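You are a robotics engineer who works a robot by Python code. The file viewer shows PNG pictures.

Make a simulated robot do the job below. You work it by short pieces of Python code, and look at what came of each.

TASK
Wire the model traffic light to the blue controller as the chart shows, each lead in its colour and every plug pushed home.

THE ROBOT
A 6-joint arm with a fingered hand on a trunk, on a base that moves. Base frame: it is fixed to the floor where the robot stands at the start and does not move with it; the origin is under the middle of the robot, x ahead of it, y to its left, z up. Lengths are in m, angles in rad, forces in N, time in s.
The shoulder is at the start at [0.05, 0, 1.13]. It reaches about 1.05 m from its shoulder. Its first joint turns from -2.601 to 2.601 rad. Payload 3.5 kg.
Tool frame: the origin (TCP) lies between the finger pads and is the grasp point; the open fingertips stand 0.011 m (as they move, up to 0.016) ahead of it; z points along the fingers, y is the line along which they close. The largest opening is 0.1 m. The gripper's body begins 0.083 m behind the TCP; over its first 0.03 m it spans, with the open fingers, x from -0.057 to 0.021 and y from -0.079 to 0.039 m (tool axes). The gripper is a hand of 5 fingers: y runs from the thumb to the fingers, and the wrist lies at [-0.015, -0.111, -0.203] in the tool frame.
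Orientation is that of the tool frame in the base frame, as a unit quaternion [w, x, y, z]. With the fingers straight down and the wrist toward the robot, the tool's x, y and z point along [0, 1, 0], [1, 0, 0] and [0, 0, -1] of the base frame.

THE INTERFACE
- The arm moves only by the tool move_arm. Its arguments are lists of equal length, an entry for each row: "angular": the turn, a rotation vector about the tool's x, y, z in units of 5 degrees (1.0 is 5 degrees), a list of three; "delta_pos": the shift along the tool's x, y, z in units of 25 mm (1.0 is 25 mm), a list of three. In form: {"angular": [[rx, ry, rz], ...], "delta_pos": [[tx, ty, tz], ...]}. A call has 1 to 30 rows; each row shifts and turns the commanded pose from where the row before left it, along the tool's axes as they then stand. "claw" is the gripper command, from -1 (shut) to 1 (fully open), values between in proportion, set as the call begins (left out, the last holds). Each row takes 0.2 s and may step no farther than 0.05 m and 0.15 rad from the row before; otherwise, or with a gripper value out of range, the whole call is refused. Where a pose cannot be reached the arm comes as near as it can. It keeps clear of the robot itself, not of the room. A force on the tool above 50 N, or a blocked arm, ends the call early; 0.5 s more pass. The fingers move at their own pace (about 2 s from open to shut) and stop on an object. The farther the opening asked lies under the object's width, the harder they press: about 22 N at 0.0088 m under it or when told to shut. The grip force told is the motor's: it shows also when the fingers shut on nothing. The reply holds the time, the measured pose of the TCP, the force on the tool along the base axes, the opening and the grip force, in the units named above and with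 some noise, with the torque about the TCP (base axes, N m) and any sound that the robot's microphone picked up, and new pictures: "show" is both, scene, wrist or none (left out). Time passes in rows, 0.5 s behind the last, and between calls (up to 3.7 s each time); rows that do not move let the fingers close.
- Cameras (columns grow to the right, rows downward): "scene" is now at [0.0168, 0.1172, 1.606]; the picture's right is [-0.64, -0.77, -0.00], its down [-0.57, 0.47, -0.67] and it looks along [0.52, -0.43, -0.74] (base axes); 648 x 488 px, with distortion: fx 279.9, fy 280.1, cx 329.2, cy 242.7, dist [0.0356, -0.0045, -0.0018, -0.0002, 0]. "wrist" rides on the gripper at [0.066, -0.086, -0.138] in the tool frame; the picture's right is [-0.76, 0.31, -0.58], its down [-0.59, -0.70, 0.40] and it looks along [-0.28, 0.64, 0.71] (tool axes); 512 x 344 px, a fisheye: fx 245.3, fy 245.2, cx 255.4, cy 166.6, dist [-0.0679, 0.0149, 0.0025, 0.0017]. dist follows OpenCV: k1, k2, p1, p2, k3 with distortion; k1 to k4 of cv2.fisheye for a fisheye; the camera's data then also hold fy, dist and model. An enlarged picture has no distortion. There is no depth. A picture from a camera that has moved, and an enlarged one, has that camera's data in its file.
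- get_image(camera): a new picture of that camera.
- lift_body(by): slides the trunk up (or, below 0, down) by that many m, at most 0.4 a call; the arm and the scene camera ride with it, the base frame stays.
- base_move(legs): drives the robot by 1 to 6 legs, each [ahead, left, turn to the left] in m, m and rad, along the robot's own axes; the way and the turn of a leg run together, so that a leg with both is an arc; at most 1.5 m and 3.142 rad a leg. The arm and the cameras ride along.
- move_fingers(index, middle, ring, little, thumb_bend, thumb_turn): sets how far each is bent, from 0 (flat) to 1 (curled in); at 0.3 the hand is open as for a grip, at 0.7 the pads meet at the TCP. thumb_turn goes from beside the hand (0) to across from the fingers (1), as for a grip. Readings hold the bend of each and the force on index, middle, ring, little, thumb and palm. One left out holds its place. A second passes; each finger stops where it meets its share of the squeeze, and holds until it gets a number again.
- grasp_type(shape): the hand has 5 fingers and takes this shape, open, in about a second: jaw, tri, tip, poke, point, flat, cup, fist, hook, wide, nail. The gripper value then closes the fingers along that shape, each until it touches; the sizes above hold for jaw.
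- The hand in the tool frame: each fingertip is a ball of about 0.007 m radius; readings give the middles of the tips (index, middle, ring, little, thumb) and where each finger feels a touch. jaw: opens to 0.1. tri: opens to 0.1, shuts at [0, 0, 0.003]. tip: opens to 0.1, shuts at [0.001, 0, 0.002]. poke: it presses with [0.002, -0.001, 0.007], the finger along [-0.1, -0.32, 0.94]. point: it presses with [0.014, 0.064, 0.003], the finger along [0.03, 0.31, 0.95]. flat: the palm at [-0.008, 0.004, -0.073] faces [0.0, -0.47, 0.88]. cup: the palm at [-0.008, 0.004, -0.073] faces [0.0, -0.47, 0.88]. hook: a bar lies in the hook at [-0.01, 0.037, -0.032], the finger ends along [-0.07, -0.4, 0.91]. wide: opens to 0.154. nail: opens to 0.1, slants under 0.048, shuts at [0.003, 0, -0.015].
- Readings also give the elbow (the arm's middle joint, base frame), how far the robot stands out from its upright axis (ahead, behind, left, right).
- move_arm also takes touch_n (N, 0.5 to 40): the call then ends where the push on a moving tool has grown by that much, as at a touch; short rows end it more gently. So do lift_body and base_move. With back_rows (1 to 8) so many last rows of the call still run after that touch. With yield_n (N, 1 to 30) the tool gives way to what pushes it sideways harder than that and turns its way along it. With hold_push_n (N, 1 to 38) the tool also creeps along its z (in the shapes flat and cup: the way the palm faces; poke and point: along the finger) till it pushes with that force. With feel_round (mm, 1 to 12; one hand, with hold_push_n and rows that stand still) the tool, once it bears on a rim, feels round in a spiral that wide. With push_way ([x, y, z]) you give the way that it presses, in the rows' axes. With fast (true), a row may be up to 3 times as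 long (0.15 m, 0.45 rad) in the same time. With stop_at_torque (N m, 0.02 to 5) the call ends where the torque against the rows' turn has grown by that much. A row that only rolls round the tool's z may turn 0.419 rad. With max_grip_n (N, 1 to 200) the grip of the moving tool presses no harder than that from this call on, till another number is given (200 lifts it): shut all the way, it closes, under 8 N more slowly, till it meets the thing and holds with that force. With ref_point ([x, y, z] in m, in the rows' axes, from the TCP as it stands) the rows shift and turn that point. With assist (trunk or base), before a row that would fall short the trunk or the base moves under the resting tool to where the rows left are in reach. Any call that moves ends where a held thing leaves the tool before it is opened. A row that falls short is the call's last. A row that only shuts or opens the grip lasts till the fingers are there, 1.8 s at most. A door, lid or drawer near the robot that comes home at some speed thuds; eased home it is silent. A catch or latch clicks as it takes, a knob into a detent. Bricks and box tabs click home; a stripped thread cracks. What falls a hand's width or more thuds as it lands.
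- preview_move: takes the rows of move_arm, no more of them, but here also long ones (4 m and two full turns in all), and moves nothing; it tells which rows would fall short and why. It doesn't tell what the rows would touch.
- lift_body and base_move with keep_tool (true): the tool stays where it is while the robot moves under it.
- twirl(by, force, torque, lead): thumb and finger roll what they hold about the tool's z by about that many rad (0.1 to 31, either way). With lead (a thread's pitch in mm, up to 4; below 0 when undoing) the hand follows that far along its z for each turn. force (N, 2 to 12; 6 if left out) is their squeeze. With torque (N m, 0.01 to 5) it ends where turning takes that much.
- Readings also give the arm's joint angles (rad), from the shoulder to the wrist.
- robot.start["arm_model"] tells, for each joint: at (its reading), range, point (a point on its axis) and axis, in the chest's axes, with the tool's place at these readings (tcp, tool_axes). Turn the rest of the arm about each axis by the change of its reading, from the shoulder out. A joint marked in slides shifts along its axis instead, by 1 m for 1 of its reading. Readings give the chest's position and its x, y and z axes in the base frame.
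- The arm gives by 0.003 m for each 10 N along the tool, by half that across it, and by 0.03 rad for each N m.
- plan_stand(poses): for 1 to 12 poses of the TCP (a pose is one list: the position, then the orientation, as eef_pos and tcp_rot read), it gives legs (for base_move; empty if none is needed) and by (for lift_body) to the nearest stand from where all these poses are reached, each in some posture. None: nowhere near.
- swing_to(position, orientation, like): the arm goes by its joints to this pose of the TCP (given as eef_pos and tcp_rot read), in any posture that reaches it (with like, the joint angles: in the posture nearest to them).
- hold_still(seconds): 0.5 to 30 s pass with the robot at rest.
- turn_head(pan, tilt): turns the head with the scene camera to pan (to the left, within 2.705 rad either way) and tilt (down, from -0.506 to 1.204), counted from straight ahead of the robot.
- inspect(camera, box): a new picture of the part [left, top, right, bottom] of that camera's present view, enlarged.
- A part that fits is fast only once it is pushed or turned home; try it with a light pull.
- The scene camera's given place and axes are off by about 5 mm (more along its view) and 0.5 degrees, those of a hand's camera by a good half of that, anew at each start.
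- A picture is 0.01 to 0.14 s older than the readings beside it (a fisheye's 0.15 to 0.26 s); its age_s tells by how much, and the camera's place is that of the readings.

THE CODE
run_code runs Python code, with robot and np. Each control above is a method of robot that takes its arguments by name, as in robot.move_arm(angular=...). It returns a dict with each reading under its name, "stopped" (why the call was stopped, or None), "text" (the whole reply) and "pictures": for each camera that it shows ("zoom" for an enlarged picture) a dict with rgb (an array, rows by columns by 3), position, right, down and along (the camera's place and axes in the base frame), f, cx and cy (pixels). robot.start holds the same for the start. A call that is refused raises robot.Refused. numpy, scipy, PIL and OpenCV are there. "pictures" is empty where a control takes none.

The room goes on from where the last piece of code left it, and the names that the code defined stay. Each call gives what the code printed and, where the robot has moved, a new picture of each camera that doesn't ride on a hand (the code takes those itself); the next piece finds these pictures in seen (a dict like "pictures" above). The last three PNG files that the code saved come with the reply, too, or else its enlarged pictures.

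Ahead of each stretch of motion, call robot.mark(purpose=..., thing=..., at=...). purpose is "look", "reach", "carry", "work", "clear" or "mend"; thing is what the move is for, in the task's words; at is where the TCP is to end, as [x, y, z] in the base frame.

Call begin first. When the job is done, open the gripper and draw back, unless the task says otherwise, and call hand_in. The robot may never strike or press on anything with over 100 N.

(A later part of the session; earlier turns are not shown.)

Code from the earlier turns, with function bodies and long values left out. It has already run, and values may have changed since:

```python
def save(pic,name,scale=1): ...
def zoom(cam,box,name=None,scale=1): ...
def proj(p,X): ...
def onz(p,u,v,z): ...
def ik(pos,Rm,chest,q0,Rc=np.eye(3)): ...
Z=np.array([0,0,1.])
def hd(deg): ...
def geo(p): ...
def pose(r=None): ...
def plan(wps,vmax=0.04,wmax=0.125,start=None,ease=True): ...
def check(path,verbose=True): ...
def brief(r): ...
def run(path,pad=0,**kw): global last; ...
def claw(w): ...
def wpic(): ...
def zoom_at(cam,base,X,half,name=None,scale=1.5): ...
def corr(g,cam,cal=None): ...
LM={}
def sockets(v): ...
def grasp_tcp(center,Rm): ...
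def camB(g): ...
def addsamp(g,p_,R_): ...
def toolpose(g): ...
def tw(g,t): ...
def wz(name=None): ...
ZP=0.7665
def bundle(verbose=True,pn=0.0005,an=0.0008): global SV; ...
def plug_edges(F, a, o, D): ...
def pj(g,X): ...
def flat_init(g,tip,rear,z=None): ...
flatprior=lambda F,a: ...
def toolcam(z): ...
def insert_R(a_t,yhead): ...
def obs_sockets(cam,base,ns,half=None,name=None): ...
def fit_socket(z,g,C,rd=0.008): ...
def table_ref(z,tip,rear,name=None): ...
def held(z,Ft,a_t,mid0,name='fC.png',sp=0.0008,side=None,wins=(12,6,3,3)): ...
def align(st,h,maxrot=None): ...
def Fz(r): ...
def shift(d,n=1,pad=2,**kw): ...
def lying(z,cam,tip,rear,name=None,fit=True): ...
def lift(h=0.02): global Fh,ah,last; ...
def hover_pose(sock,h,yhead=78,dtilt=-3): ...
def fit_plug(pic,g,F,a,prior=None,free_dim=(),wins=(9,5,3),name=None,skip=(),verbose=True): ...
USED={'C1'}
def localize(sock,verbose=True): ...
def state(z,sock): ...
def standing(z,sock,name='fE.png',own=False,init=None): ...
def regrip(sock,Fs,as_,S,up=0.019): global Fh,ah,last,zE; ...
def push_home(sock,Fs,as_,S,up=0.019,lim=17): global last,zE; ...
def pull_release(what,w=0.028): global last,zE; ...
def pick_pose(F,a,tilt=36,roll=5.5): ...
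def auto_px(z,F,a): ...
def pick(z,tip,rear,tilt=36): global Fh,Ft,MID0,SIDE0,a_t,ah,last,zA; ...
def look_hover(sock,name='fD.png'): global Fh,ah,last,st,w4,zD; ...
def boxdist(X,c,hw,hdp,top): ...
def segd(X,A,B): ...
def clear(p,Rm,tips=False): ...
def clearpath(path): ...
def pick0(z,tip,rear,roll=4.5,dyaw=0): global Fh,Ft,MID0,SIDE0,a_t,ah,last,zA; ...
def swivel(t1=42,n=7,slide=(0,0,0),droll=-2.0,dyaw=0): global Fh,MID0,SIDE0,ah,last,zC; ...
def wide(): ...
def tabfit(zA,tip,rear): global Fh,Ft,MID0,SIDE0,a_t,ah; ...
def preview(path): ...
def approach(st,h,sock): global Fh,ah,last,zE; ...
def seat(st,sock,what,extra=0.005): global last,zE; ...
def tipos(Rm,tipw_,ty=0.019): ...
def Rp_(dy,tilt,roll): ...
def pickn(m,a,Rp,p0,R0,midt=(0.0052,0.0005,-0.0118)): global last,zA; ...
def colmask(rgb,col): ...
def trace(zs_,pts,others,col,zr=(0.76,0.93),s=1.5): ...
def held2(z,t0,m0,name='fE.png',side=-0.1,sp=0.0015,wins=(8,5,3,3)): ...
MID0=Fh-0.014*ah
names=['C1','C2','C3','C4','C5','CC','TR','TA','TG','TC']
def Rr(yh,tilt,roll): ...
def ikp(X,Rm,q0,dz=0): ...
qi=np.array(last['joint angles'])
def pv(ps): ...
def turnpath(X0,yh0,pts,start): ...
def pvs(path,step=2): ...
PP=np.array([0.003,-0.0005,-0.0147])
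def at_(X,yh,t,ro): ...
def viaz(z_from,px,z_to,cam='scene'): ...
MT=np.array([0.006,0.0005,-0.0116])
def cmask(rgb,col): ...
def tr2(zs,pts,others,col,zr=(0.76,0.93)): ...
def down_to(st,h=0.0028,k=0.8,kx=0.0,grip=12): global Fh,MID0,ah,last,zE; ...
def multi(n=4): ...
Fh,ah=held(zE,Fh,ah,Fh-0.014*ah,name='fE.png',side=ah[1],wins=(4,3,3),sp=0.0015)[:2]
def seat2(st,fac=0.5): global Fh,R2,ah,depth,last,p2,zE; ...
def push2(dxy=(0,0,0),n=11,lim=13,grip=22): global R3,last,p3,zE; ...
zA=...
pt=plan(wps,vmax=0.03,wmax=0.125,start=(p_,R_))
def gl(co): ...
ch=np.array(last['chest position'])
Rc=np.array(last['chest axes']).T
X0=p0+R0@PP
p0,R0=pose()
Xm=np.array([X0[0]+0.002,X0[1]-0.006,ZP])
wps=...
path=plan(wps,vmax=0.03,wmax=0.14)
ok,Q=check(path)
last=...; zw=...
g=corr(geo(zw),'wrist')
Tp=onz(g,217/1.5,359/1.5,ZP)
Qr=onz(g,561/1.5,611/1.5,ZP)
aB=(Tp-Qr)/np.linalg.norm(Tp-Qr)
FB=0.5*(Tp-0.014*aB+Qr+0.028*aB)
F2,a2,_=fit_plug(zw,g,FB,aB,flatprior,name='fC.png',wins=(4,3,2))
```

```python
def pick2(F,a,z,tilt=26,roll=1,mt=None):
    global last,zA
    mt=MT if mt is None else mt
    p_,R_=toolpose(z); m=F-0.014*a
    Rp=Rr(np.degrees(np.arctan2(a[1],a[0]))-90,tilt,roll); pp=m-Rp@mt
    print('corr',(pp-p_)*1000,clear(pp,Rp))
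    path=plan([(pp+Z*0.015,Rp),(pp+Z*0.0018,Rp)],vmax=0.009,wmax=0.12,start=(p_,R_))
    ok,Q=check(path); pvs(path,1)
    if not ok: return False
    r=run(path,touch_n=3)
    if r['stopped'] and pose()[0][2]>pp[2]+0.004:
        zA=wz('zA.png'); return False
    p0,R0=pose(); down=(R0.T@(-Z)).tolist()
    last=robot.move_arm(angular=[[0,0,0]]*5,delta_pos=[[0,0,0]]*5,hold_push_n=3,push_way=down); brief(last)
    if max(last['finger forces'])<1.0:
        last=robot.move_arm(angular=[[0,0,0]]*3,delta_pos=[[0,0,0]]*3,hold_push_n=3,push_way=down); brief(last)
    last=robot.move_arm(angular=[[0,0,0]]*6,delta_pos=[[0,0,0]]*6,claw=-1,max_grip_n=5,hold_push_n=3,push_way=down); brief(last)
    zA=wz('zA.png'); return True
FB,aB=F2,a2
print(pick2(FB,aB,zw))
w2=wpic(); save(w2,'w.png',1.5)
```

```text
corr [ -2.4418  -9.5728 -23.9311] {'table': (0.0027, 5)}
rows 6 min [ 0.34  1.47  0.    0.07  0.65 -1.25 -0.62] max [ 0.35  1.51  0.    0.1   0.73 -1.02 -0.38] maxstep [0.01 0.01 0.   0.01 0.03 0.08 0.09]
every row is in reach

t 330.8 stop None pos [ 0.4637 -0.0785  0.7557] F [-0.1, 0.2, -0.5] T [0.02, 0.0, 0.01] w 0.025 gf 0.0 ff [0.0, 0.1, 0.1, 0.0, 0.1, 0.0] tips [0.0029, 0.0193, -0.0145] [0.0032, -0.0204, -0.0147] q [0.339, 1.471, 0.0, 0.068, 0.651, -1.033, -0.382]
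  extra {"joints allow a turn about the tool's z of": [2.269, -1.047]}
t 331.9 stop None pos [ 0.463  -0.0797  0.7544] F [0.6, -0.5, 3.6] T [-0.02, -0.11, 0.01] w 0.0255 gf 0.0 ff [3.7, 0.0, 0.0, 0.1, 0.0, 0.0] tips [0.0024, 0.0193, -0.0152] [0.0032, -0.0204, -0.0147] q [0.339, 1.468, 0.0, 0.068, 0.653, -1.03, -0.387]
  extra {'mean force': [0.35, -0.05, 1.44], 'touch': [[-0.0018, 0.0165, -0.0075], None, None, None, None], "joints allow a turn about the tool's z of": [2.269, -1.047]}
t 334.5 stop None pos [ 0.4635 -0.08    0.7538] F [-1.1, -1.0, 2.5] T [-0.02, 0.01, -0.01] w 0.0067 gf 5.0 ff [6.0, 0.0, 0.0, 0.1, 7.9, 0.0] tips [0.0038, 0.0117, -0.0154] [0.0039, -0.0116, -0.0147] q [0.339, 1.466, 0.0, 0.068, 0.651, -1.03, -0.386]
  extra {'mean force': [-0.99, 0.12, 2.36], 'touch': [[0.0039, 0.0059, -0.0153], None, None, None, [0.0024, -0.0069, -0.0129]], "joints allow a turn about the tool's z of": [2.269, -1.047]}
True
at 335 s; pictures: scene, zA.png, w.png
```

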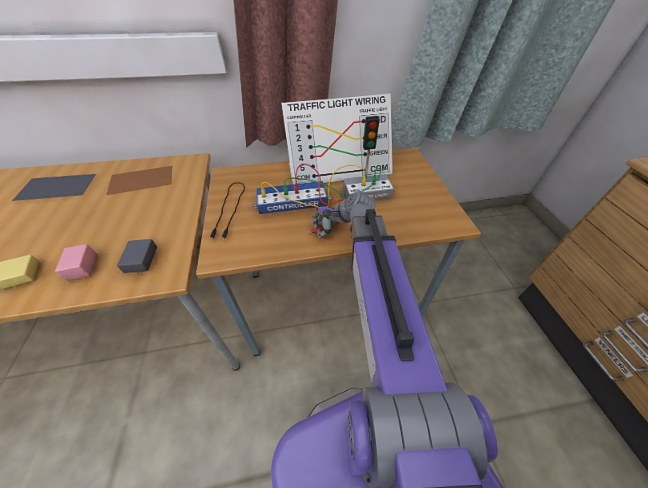

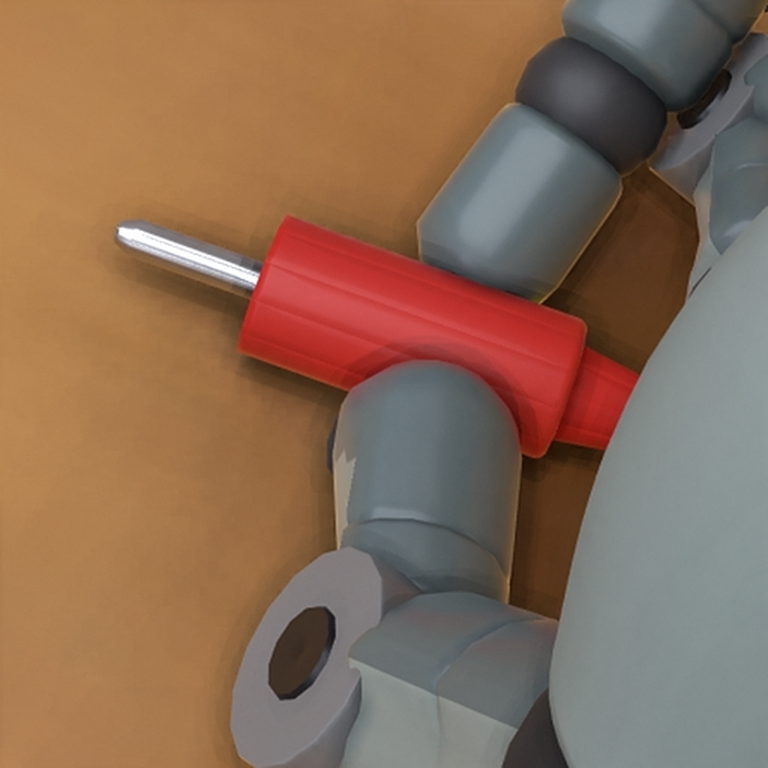

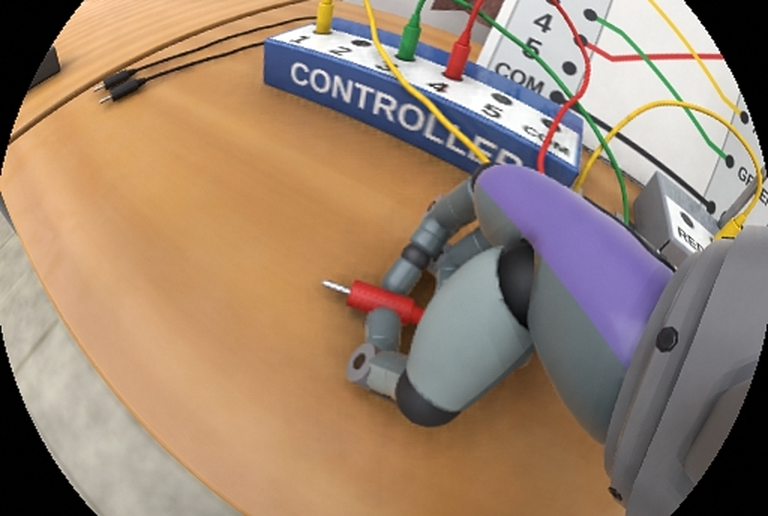

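```python
tabfit(zA,(116,233),(562,388))
for yh in (46,52,58):
    ph_,Ri=hover_pose('TR',-0.014,yh,-4)
    print(yh,ik(ph_,Ri,ch,qi,Rc).round(2),clear(ph_,Ri),Ri[:,2].round(2),Ri[:,1].round(2))
ph_,Ri=hover_pose('TR',0.016,52,-4)
p_,R_=toolpose(zA)
wps=[(p_+np.array([0.001,-0.004,0.022]),R_),at_((0.485,-0.135,0.825),15,-20,0),at_((0.525,-0.21,0.856),42,-56,0),(ph_-hd(-38)*0.025+Z*0.003,Ri),(ph_,Ri)]
path=plan(wps,vmax=0.03,wmax=0.13,start=(p_,R_))
ok,Q=check(path); clearpath(path[3:]); pvs(path)
```

```text
fit n 64 of 73 rms 0.97
mid in tool [ 0.0062 -0.0014 -0.012 ] [ 0.8964 -0.0098  0.4431] [ 0.462  -0.0657  0.7663] [ 0.0015  1.     -0.0044]
46 [ 0.42  1.44  0.    0.13  1.06 -0.37 -2.46] {'Tbox': (0.0104, 0), 'TA': (0.011, 22)} [ 0.67 -0.64 -0.38] [0.69 0.72 0.01]
52 [ 0.45  1.44  0.    0.13  1.17 -0.5  -2.6 ] {'Tbox': (0.0104, 0), 'TA': (0.0079, 22)} [ 0.73 -0.57 -0.38] [0.61 0.79 0.01]
58 [ 0.48  1.44  0.    0.14  1.23 -0.62 -2.68] {'Tbox': (0.0104, 0), 'TA': (0.0048, 22)} [ 0.79 -0.49 -0.38] [0.53 0.85 0.01]
rows 19 min [ 0.23  1.47  0.    0.04  0.05 -1.06 -2.5 ] max [ 0.45  1.61  0.    0.13  1.09 -0.48 -0.37] maxstep [0.04 0.04 0.   0.02 0.24 0.07 0.31]
clear {'TA': (0.0129, 22, 16)}
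every row is in reach
at 335 s; pictures: scene, fA.png
```

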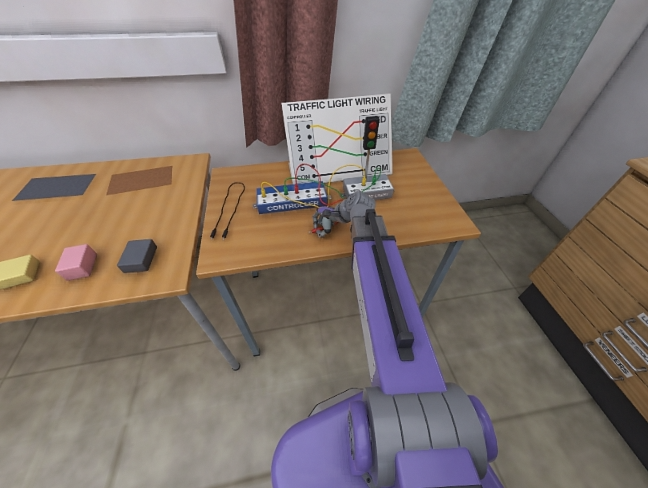

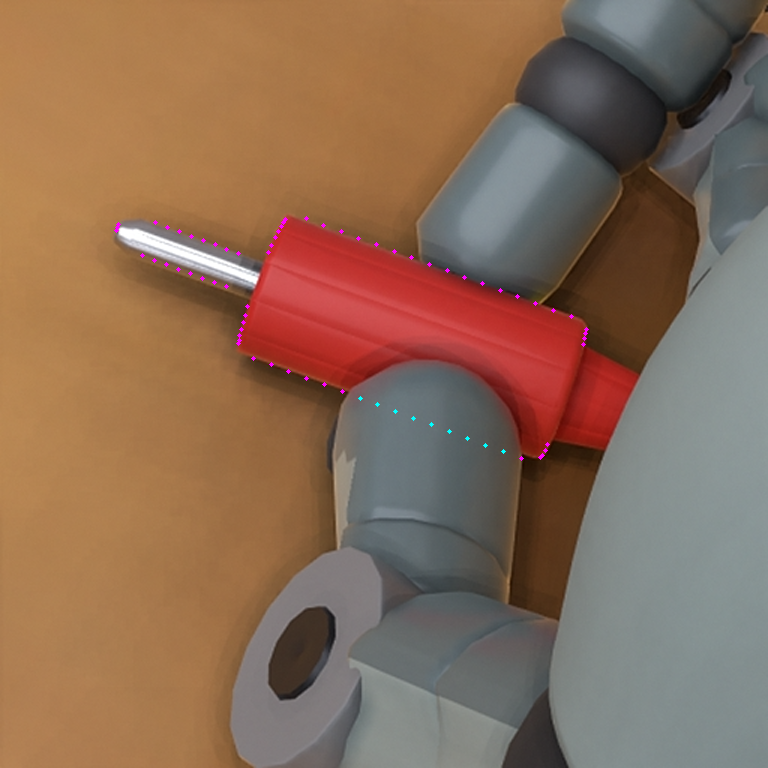

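```python
robot.mark(purpose='carry',thing='red lead plug to traffic light RED',at=ph_.tolist())
r=run(path,max_grip_n=12)
last=robot.hold_still(seconds=0.5); brief(last)
w=wpic(); save(w,'w.png',1.5)
zE=wz(None)
Fh,ah=held(zE,Fh,ah,MID0,name='fE.png',wins=(16,9,5,3))[:2]
sc=robot.get_image(camera='scene')['pictures']['scene']
z3=zoom_at('scene',sc,np.array([0.57,-0.27,0.82]),40,'z3.png')
```

```text
t 339.3 stop None pos [ 0.6033 -0.2908  0.8496] F [-0.3, 0.3, -0.6] T [-0.02, 0.0, 0.0] w 0.0056 gf 4.7 ff [5.6, 0.1, 0.0, 0.1, 6.0, 0.1] tips [0.0042, 0.0096, -0.0154] [0.0039, -0.0116, -0.0147] q [0.45, 1.491, 0.0, 0.133, 1.089, -0.511, -2.501]
  extra {'touch': [[0.0023, 0.0059, -0.0139], None, None, None, [0.0025, -0.0057, -0.0127]], "joints allow a turn about the tool's z of": [0.524, -2.269]}
t 339.8 stop None pos [ 0.6031 -0.2905  0.8496] F [-1.3, 0.0, -0.6] T [0.02, 0.0, 0.02] w 0.0056 gf 5.1 ff [5.6, 0.0, 0.0, 0.0, 6.0, 0.1] tips [0.0042, 0.0096, -0.0154] [0.0039, -0.0116, -0.0147] q [0.45, 1.491, 0.0, 0.133, 1.087, -0.511, -2.501]
  extra {'mean force': [0.04, -0.07, -0.17], 'touch': [[0.0031, 0.0062, -0.0137], None, None, None, [0.0036, -0.0059, -0.0134]]}
fit n 40 of 73 rms 1.04
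held F [ 0.0189 -0.002  -0.0055] tilt 22.2 side -0.5 tip [ 0.0318 -0.0021 -0.0002] mid [ 0.0059 -0.0019 -0.0108]
at 340 s; pictures: scene, w.png, fE.png, z3.png
```

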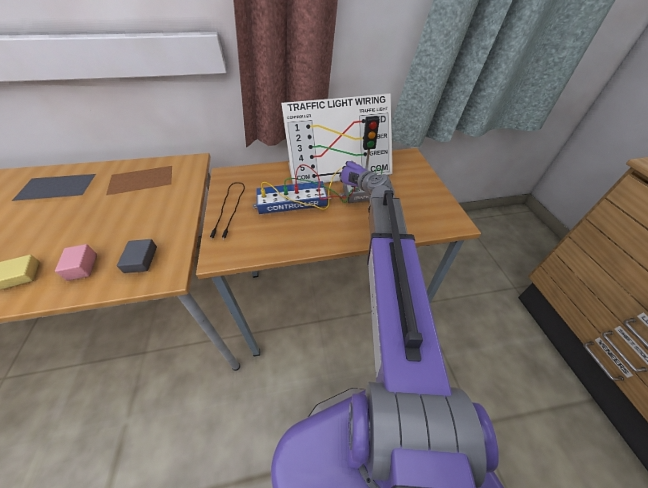

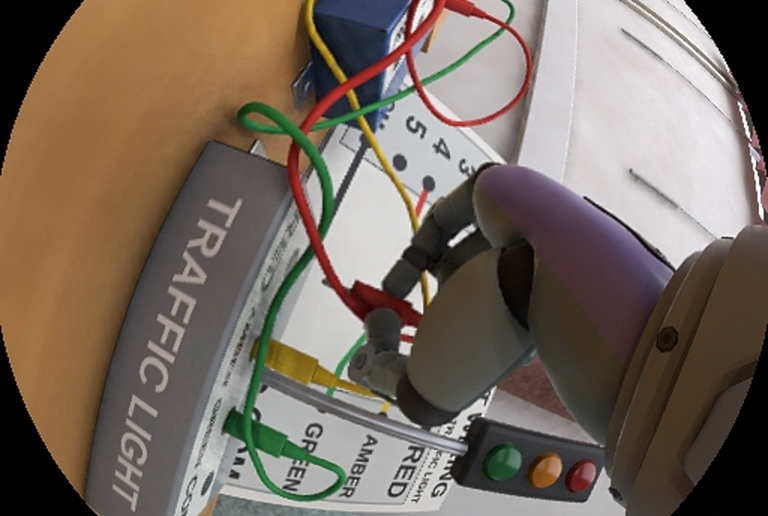

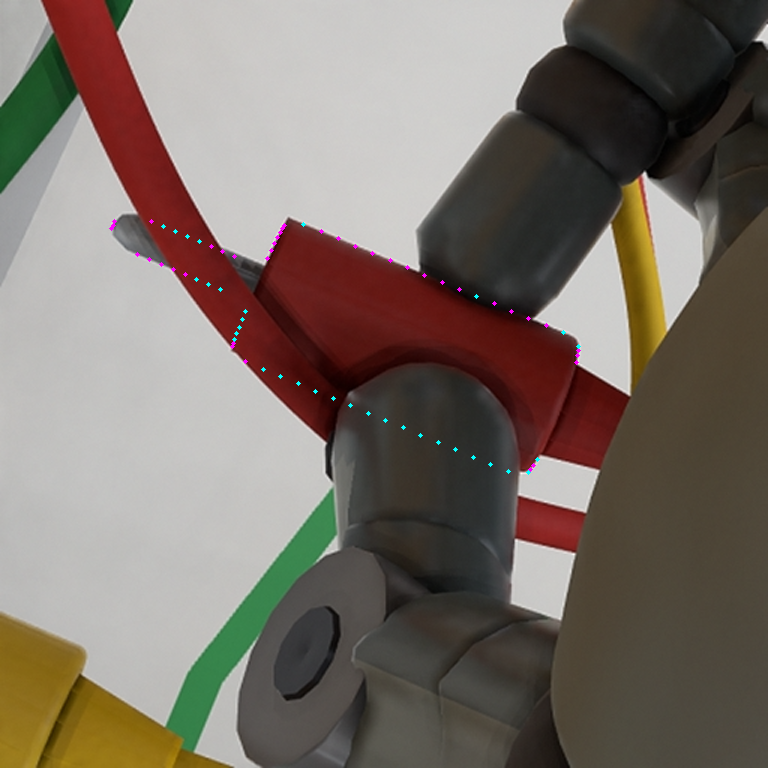

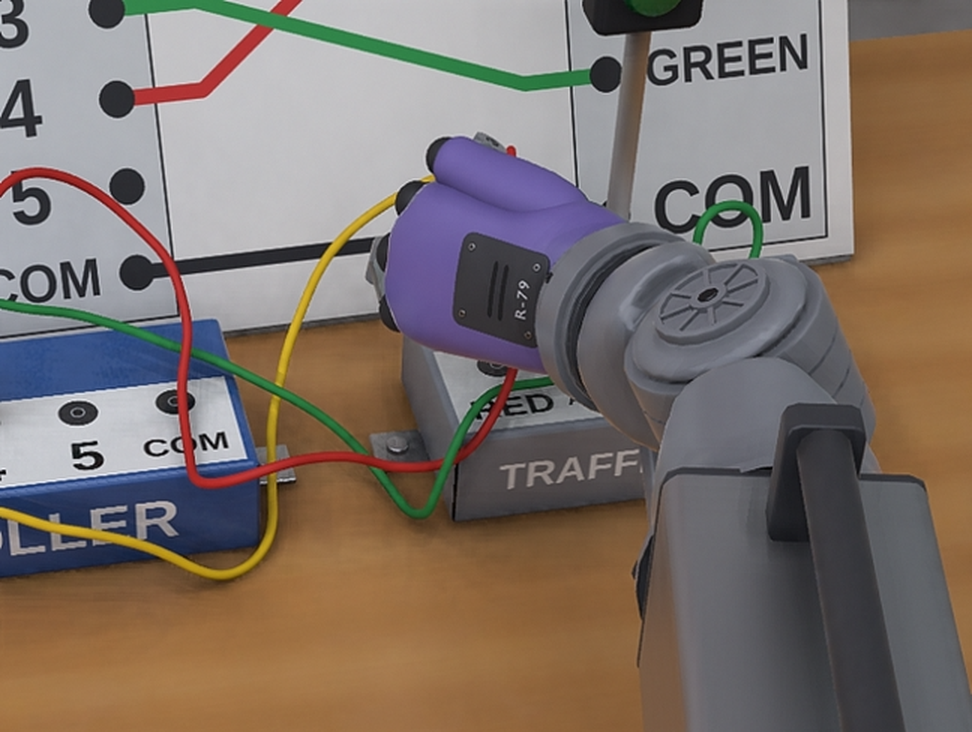

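```python
z1=zoom('wrist',[160,110,300,250],'z1.png',1.5)
z2=zoom_at('scene',sc,LM['TR']+np.array([-0.02,0,0.005]),15,'z2.png')
st=state(zE,'TR')
```

```text
TR skip [277.26 256.58   8.19  39.     0.21]
localize ['TC'] shift mm [-0.42 -0.55  0.26] res [-0.  -0.2]
tip-socket mm [ 1.42 -1.12 15.5 ] axis lean deg [0.  0.2] tcp [ 0.6033 -0.2906  0.8504]
at 340 s; pictures: z1.png, z2.png
```

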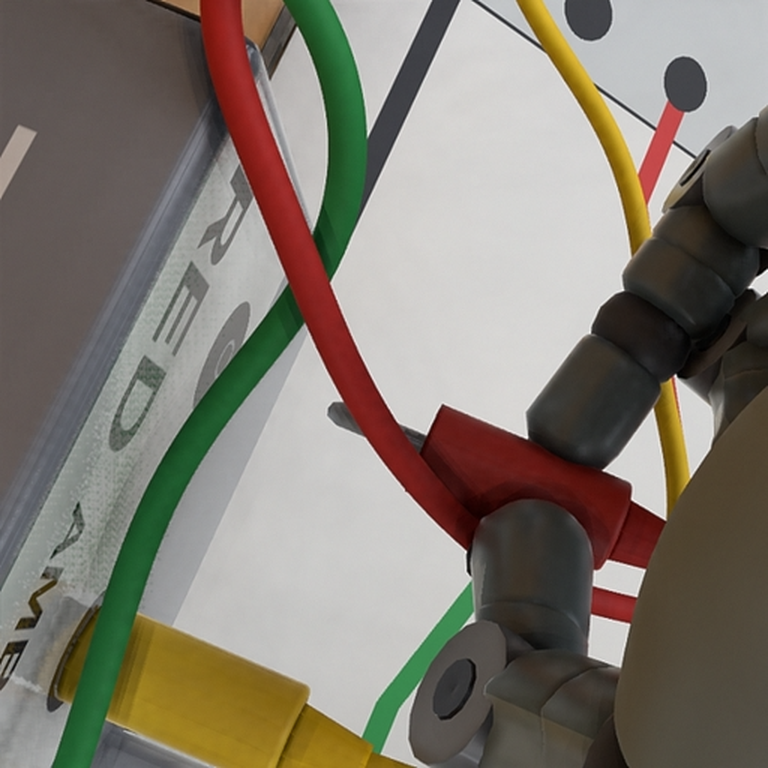

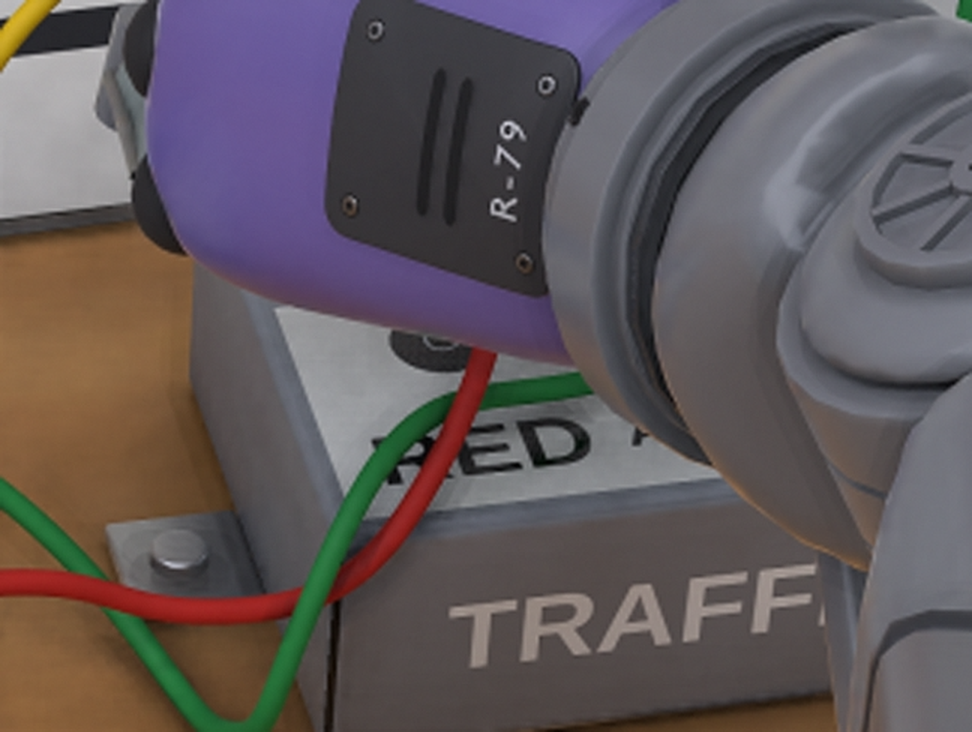

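```python
def loc2(sock,ns=None,nmin=28,show=False):
    base=wpic(); gb=corr(geo(base),'wrist'); obs=[]
    for n in (ns or [n for n in names if n[0]==sock[0] and n not in USED]):
        uv=proj(gb,LM[n])[0]
        if not(10<uv[0]<500 and 12<uv[1]<334): continue
        z=zoom_at('wrist',base,LM[n],42,('l_%s.png'%n) if show else None); g=corr(geo(z),'wrist')
        f_=fit_socket(z,g,LM[n]); print(n,np.round(f_,2))
        if f_[3]>=nmin and abs(f_[2]-8.15)<0.5 and f_[4]<0.45: obs.append((n,g,np.array(f_[:2])))
    def fun(x):
        return np.concatenate([(pj(g,LM[n]+x)[0]-uv)/0.7 for n,g,uv in obs]+[x/0.001])
    from scipy.optimize import least_squares as lsq
    s=lsq(fun,np.zeros(3),x_scale=0.001); print('loc',[o[0] for o in obs],(s.x*1000).round(2),s.fun.round(1))
    return LM[sock]+s.x
def state2(z,sock,**kw):
    p_,R_=toolpose(z); tip=p_+R_@(Fh+0.014*ah); aw=R_@ah; S=loc2(sock,**kw)
    print('tip-socket mm',((tip-S)*1000).round(2),'lean',np.degrees(aw[:2]).round(1))
    return p_,R_,tip,aw,S
st=state2(zE,'TR',show=True)
```

```text
TR [278.01 244.55   8.19  39.     0.03]
TC [294.01 286.35   8.14  60.     0.1 ]
loc ['TR', 'TC'] [-0.31 -0.69  0.44] [-0.7 -0.4  1.2  0.5 -0.3 -0.7  0.4]
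tip-socket mm [ 1.31 -0.97 15.33] lean [0.  0.2]
at 340 s; pictures: l_TR.png, l_TC.png
```

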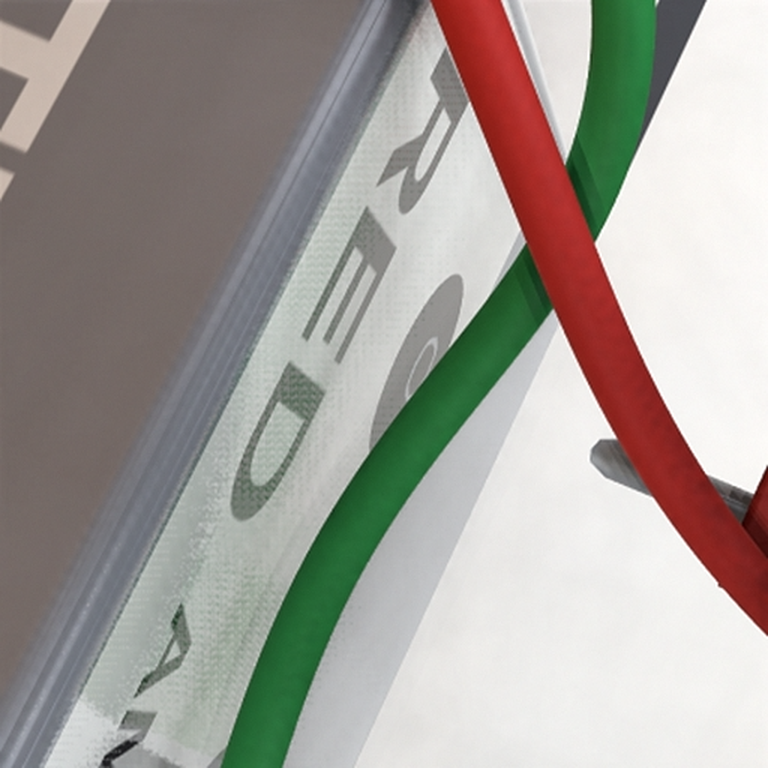

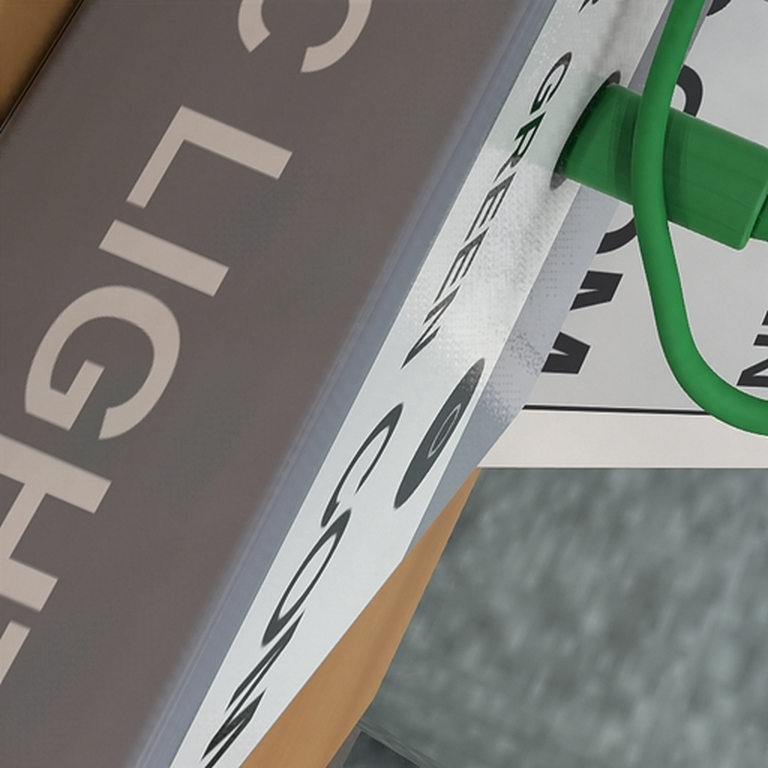

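```python
robot.mark(purpose='work',thing='red lead plug into traffic light RED',at=(st[4]-Z*0.014-st[1]@(Fh+0.014*ah)).tolist())
down_to(st,h=0.0025,grip=12)
st=state2(zE,'TR')
z1=zoom('wrist',[190,160,250,220],'z1.png',1.5)
```

```text
home [ 0.45  1.44  0.    0.13  1.17 -0.49 -2.59] {'Tbox': (0.011, 0), 'TA': (0.0089, 22)} axis [-0.001  0.001 -1.   ]
t 341.1 stop None pos [ 0.603  -0.2885  0.8383] F [-0.1, 0.1, -0.3] T [-0.02, 0.01, 0.0] w 0.0055 gf 5.5 ff [5.7, 0.0, 0.1, 0.0, 6.0, 0.0] tips [0.0042, 0.0096, -0.0154] [0.0039, -0.0116, -0.0147] q [0.449, 1.47, 0.0, 0.133, 1.121, -0.501, -2.538]
  extra {'touch': [[0.0028, 0.0055, -0.0137], None, None, None, [0.003, -0.006, -0.0126]], "joints allow a turn about the tool's z of": [0.524, -2.269]}
t 341.6 stop None pos [ 0.603  -0.2885  0.8384] F [0.3, 0.2, 0.0] T [0.0, -0.02, 0.0] w 0.0055 gf 5.1 ff [5.5, 0.1, 0.0, 0.0, 5.9, 0.1] tips [0.0042, 0.0096, -0.0154] [0.0039, -0.0116, -0.0147] q [0.449, 1.47, 0.0, 0.133, 1.121, -0.501, -2.538]
  extra {'mean force': [-0.2, -0.31, 0.06], 'touch': [[0.0033, 0.0063, -0.0137], None, None, None, [0.0032, -0.0059, -0.013]]}
fit n 48 of 73 rms 1.0
held F [ 0.0186 -0.0016 -0.005 ] tilt 22.7 side -0.1 tip [ 0.0315 -0.0016  0.0004] mid [ 0.0057 -0.0016 -0.0104]
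Traceback (most recent call last):
  File "code168", line 4, in <module>
    st=state2(zE,'TR')
  File "code167", line 16, in state2
    p_,R_=toolpose(z); tip=p_+R_@(Fh+0.014*ah); aw=R_@ah; S=loc2(sock,**kw)
                                                            ~~~~^^^^^^^^^^^
  File "code167", line 8, in loc2
    f_=fit_socket(z,g,LM[n]); print(n,np.round(f_,2))
                                      ~~~~~~~~^^^^^^
TypeError: unsupported operand type(s) for *: 'NoneType' and 'float'
at 342 s; pictures: scene, zE.png, fE.png
```

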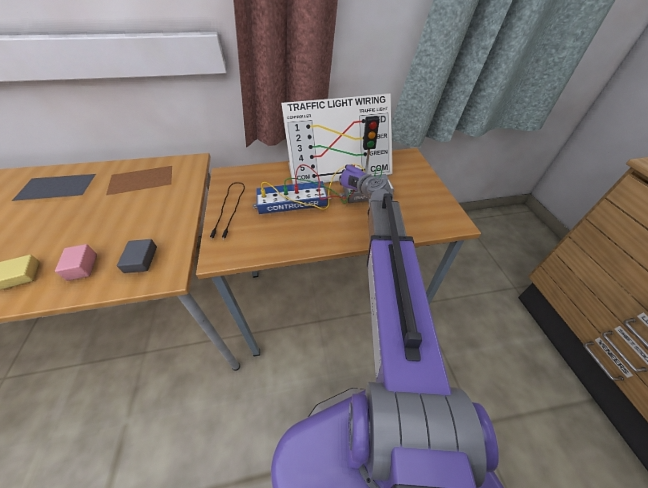

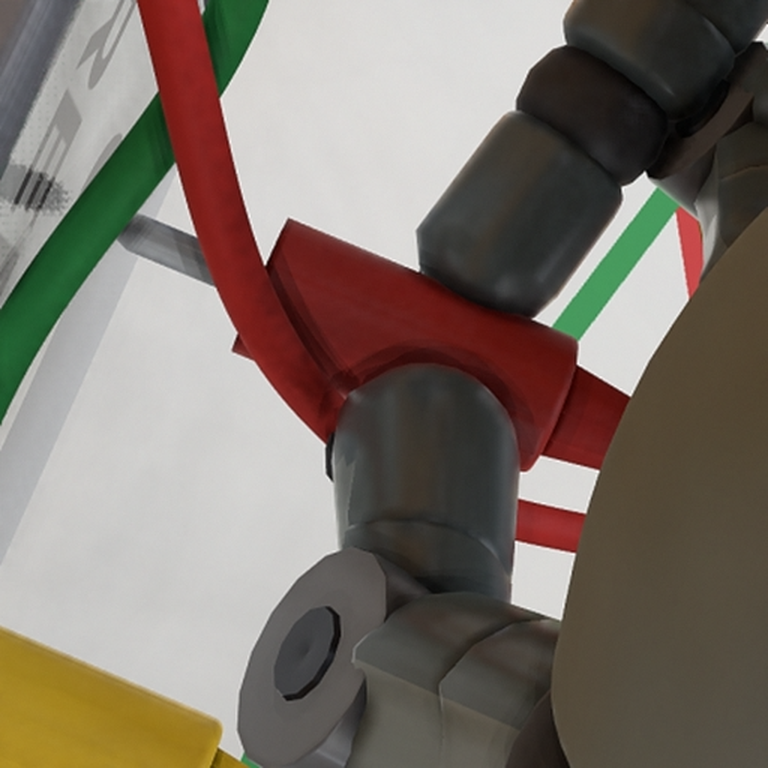

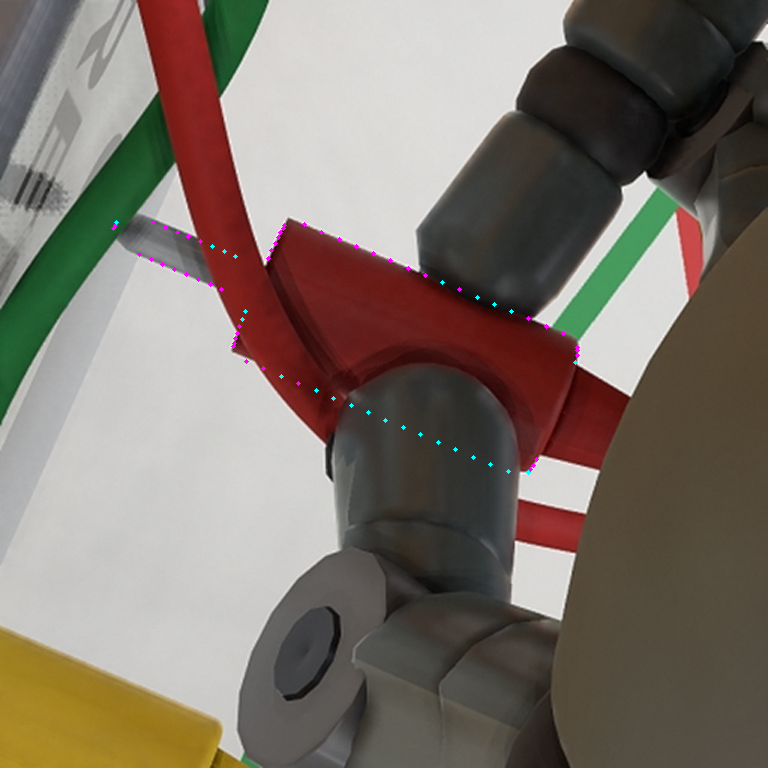

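```python
import cv2
from PIL import Image
def overlay(z,cam,pts,name,s=1.5):
    g=corr(geo(z),cam); im=cv2.resize(z['rgb'],None,fx=s,fy=s,interpolation=cv2.INTER_CUBIC).copy()
    for X,c in pts:
        u,v=(pj(g,X)[0]+0.5)*s-0.5; cv2.circle(im,(int(round(u)),int(round(v))),1,c,-1)
    Image.fromarray(im).save(name)
def ring(C,r=0.00815,n=48,c=(255,0,255)): return [(C+r*hd(360*i/n),c) for i in range(n)]
st=state2(zE,'TR',ns=['TC'])
p_,R_,tip,aw,S=st; dS=S-LM['TR']
z1=zoom('wrist',[196,166,236,206],None)
overlay(z1,'wrist',ring(S)+[(S,(255,255,0)),(tip,(0,255,255)),(np.r_[tip[:2],2*S[2]-tip[2]],(0,0,255))],'z1.png')
base=wpic(); z2=zoom_at('wrist',base,LM['TA'],25,None)
overlay(z2,'wrist',ring(LM['TA']+dS)+ring(LM['TA']+dS+Z*0.028,0.0065,c=(0,255,255)),'z2.png')
```

```text
TC [279.59 343.12   8.03  57.     0.05]
loc ['TC'] [-0.14 -0.17  0.17] [-0.  -0.  -0.1 -0.2  0.2]
tip-socket mm [ 1.85 -0.3   2.48] lean [0.6 0.2]
at 342 s; pictures: z1.png, z2.png
```

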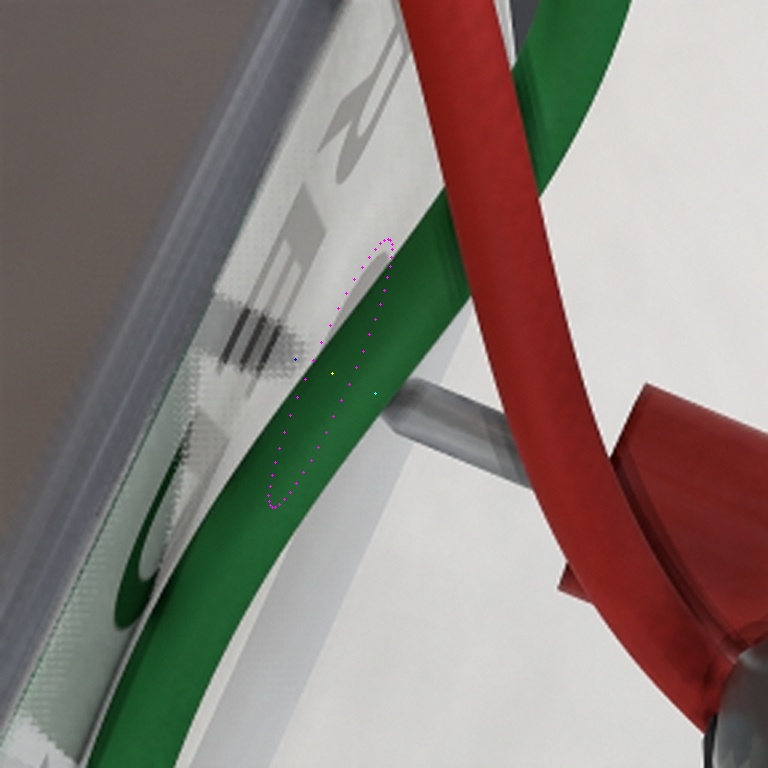

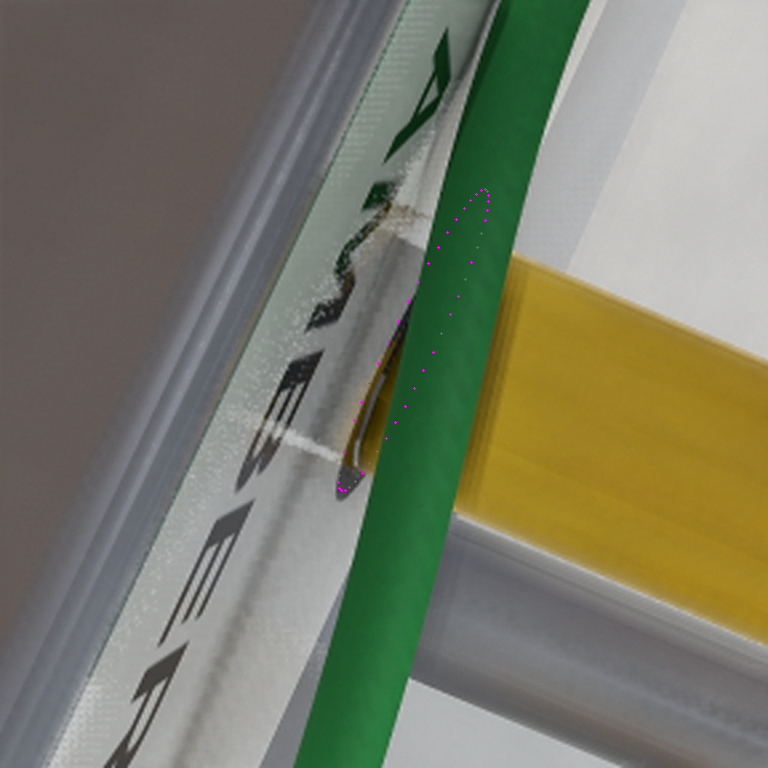

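```python
S2=tip+np.array([-0.0008,-0.0002,0]); S2[2]=S[2]
st=(p_,R_,tip,aw,S2)
seat2(st,fac=1.0)
```

```text
t 343.6 stop None pos [ 0.6012 -0.2872  0.8306] F [-0.5, -0.4, 2.2] T [0.01, 0.02, 0.03] w 0.0056 gf 8.5 ff [7.3, 0.0, 0.0, 0.0, 7.2, 0.0] tips [0.0045, 0.0098, -0.0156] [0.0039, -0.0116, -0.0147] q [0.449, 1.459, 0.0, 0.131, 1.138, -0.497, -2.559]
  extra {'touch': [[0.004, 0.006, -0.0141], None, None, None, [0.0035, -0.0053, -0.0114]], "joints allow a turn about the tool's z of": [0.524, -2.269]}
t 344.1 stop None pos [ 0.6009 -0.287   0.8304] F [0.3, 1.6, 2.8] T [0.03, 0.01, -0.04] w 0.0042 gf 12.2 ff [10.6, 0.1, 0.1, 0.1, 10.1, 0.1] tips [0.006, 0.0082, -0.0154] [0.0039, -0.0116, -0.0147] q [0.449, 1.457, 0.0, 0.131, 1.141, -0.497, -2.56]
  extra {'mean force': [0.39, 0.6, 3.1], 'touch': [[0.0052, 0.0041, -0.0143], None, None, None, [0.0033, -0.007, -0.0122]]}
moved [-1.4437  1.2974 -7.0337] by reading -8.000000000000007
fit n 36 of 73 rms 0.78
F [ 0.0179 -0.0017 -0.0044] tilt 25.5 side -0.8 mid [ 0.0053 -0.0015 -0.0104]
tip-S [ 0.4412  0.3693 -4.1127] [ 0.041  -0.0368 -0.9985]
at 344 s; pictures: scene, zE.png, fE.png
```

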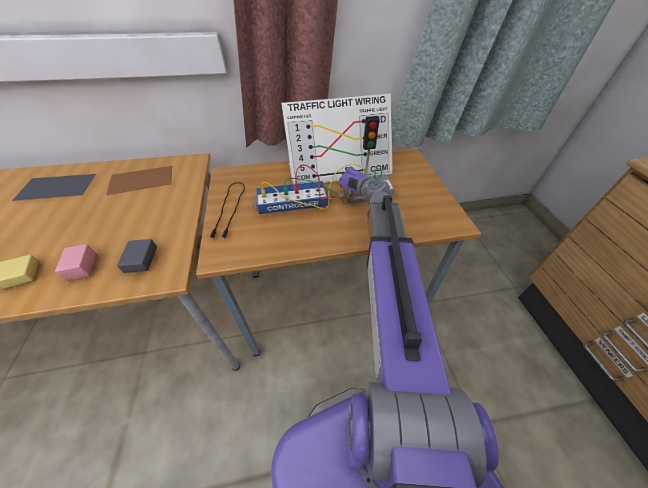

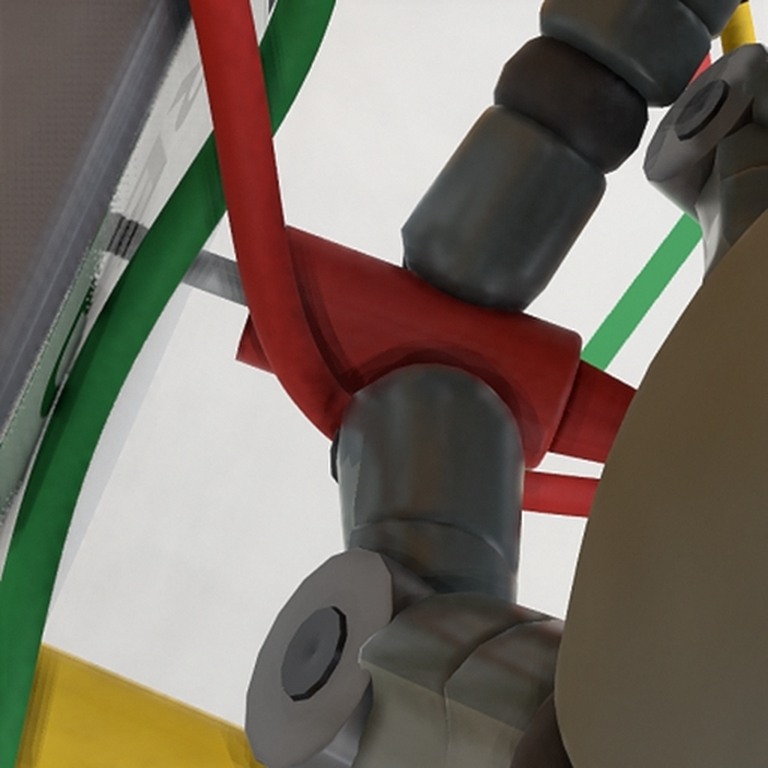

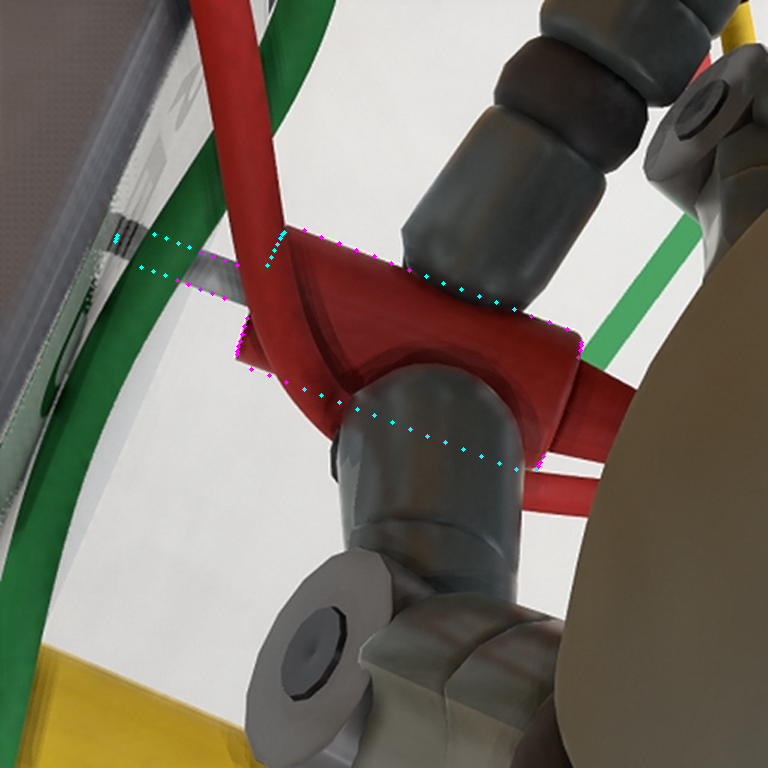

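```python
push2(dxy=(0.0009,-0.0009,0),n=11,lim=13,grip=20)
z1=zoom('wrist',[206,170,266,230],'z1.png',1.5)
```

```text
t 347.1 stop None pos [ 0.6006 -0.2877  0.8189] F [-1.4, 1.7, 10.7] T [0.09, 0.08, -0.02] w 0.003 gf 20.2 ff [22.0, 0.1, 0.1, 0.1, 19.5, 0.0] tips [0.0049, 0.0083, -0.0165] [0.0014, -0.0108, -0.0131] q [0.45, 1.436, 0.0, 0.133, 1.176, -0.489, -2.599]
  extra {'touch': [[0.0034, 0.0045, -0.0113], None, None, None, [0.0005, -0.0064, -0.0115]], "joints allow a turn about the tool's z of": [0.349, -2.269], 'heard': 'snap'}
t 347.6 stop None pos [ 0.6005 -0.2878  0.8189] F [-0.3, 1.2, 10.9] T [0.08, 0.06, -0.01] w 0.003 gf 20.0 ff [22.3, 0.0, 0.0, 0.1, 19.5, 0.0] tips [0.0049, 0.0083, -0.0165] [0.0014, -0.0108, -0.0131] q [0.45, 1.436, 0.0, 0.134, 1.176, -0.489, -2.599]
  extra {'mean force': [-0.56, 2.01, 11.04], 'touch': [[0.002, 0.0047, -0.0115], None, None, None, [0.0005, -0.007, -0.0109]]}
moved [  0.31    -0.819  -12.5568]
at 348 s; pictures: scene, zE.png, z1.png
```

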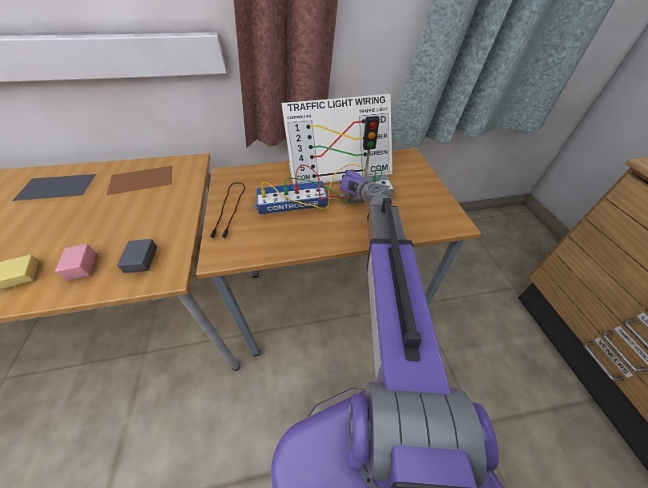

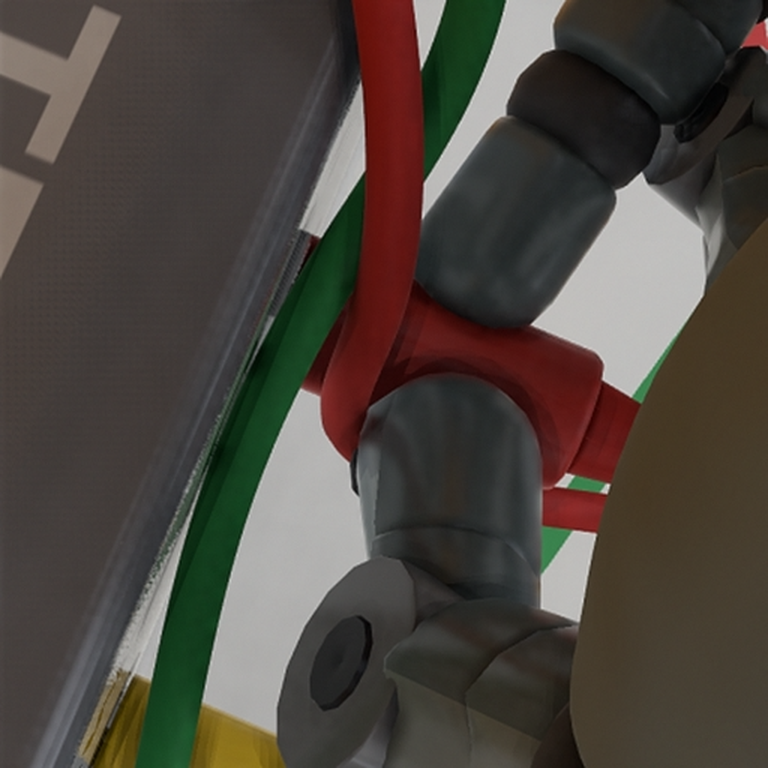

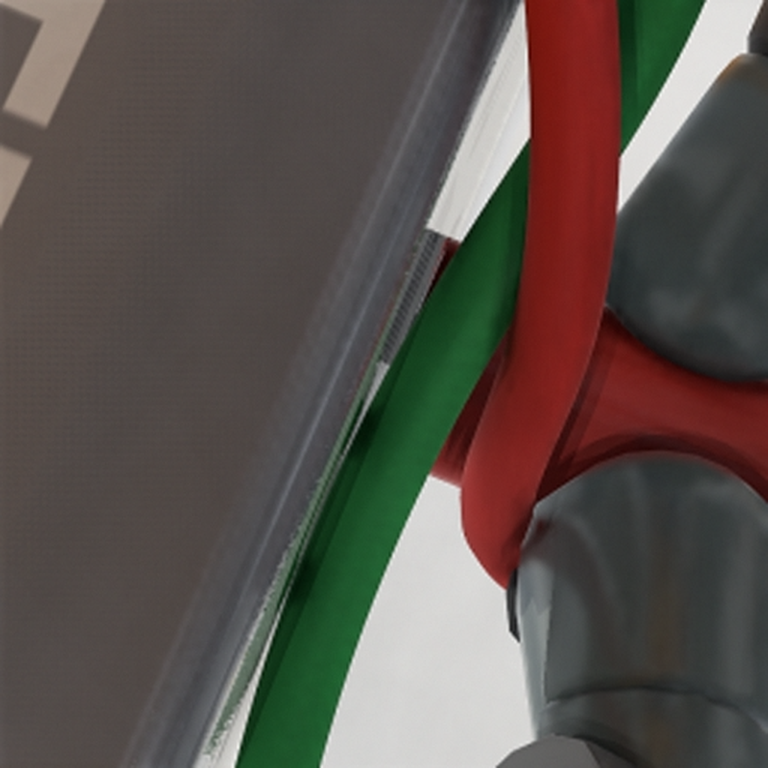

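```python
pull_release('red lead plug in traffic light RED',w=0.020)
USED.add('TR')
z1=zoom('wrist',[206,170,266,230],'z1.png',1.5)
sc=robot.get_image(camera='scene')['pictures']['scene']
zk=zoom_at('scene',sc,np.array([0.575,0.228,0.77]),22,'zk.png')
```

```text
t 348.9 stop None pos [ 0.6024 -0.2889  0.8199] F [-2.8, -0.4, -4.0] T [-0.04, -0.04, 0.0] w 0.003 gf 20.3 ff [19.7, 0.0, 0.0, 0.0, 20.3, 0.1] tips [0.0049, 0.0083, -0.0165] [0.001, -0.0126, -0.0143] q [0.45, 1.443, 0.0, 0.133, 1.161, -0.492, -2.59]
  extra {'mean force': [-3.25, 1.45, -4.57], 'touch': [[0.0029, 0.0054, -0.0114], None, None, None, [0.0029, -0.007, -0.0096]], "joints allow a turn about the tool's z of": [0.349, -2.269]}
t 350.6 stop None pos [ 0.6022 -0.2884  0.82  ] F [-0.2, -0.1, -0.4] T [-0.03, 0.02, 0.03] w 0.0214 gf 0.0 ff [0.0, 0.1, 0.1, 0.0, 0.0, 0.1] tips [0.0029, 0.0175, -0.0136] [0.0028, -0.018, -0.0146] q [0.45, 1.443, 0.0, 0.133, 1.162, -0.492, -2.588]
  extra {'mean force': [-0.54, -0.22, -0.45], "joints allow a turn about the tool's z of": [0.349, -2.269]}
at 351 s; pictures: scene, zE.png, z1.png, zk.png
```

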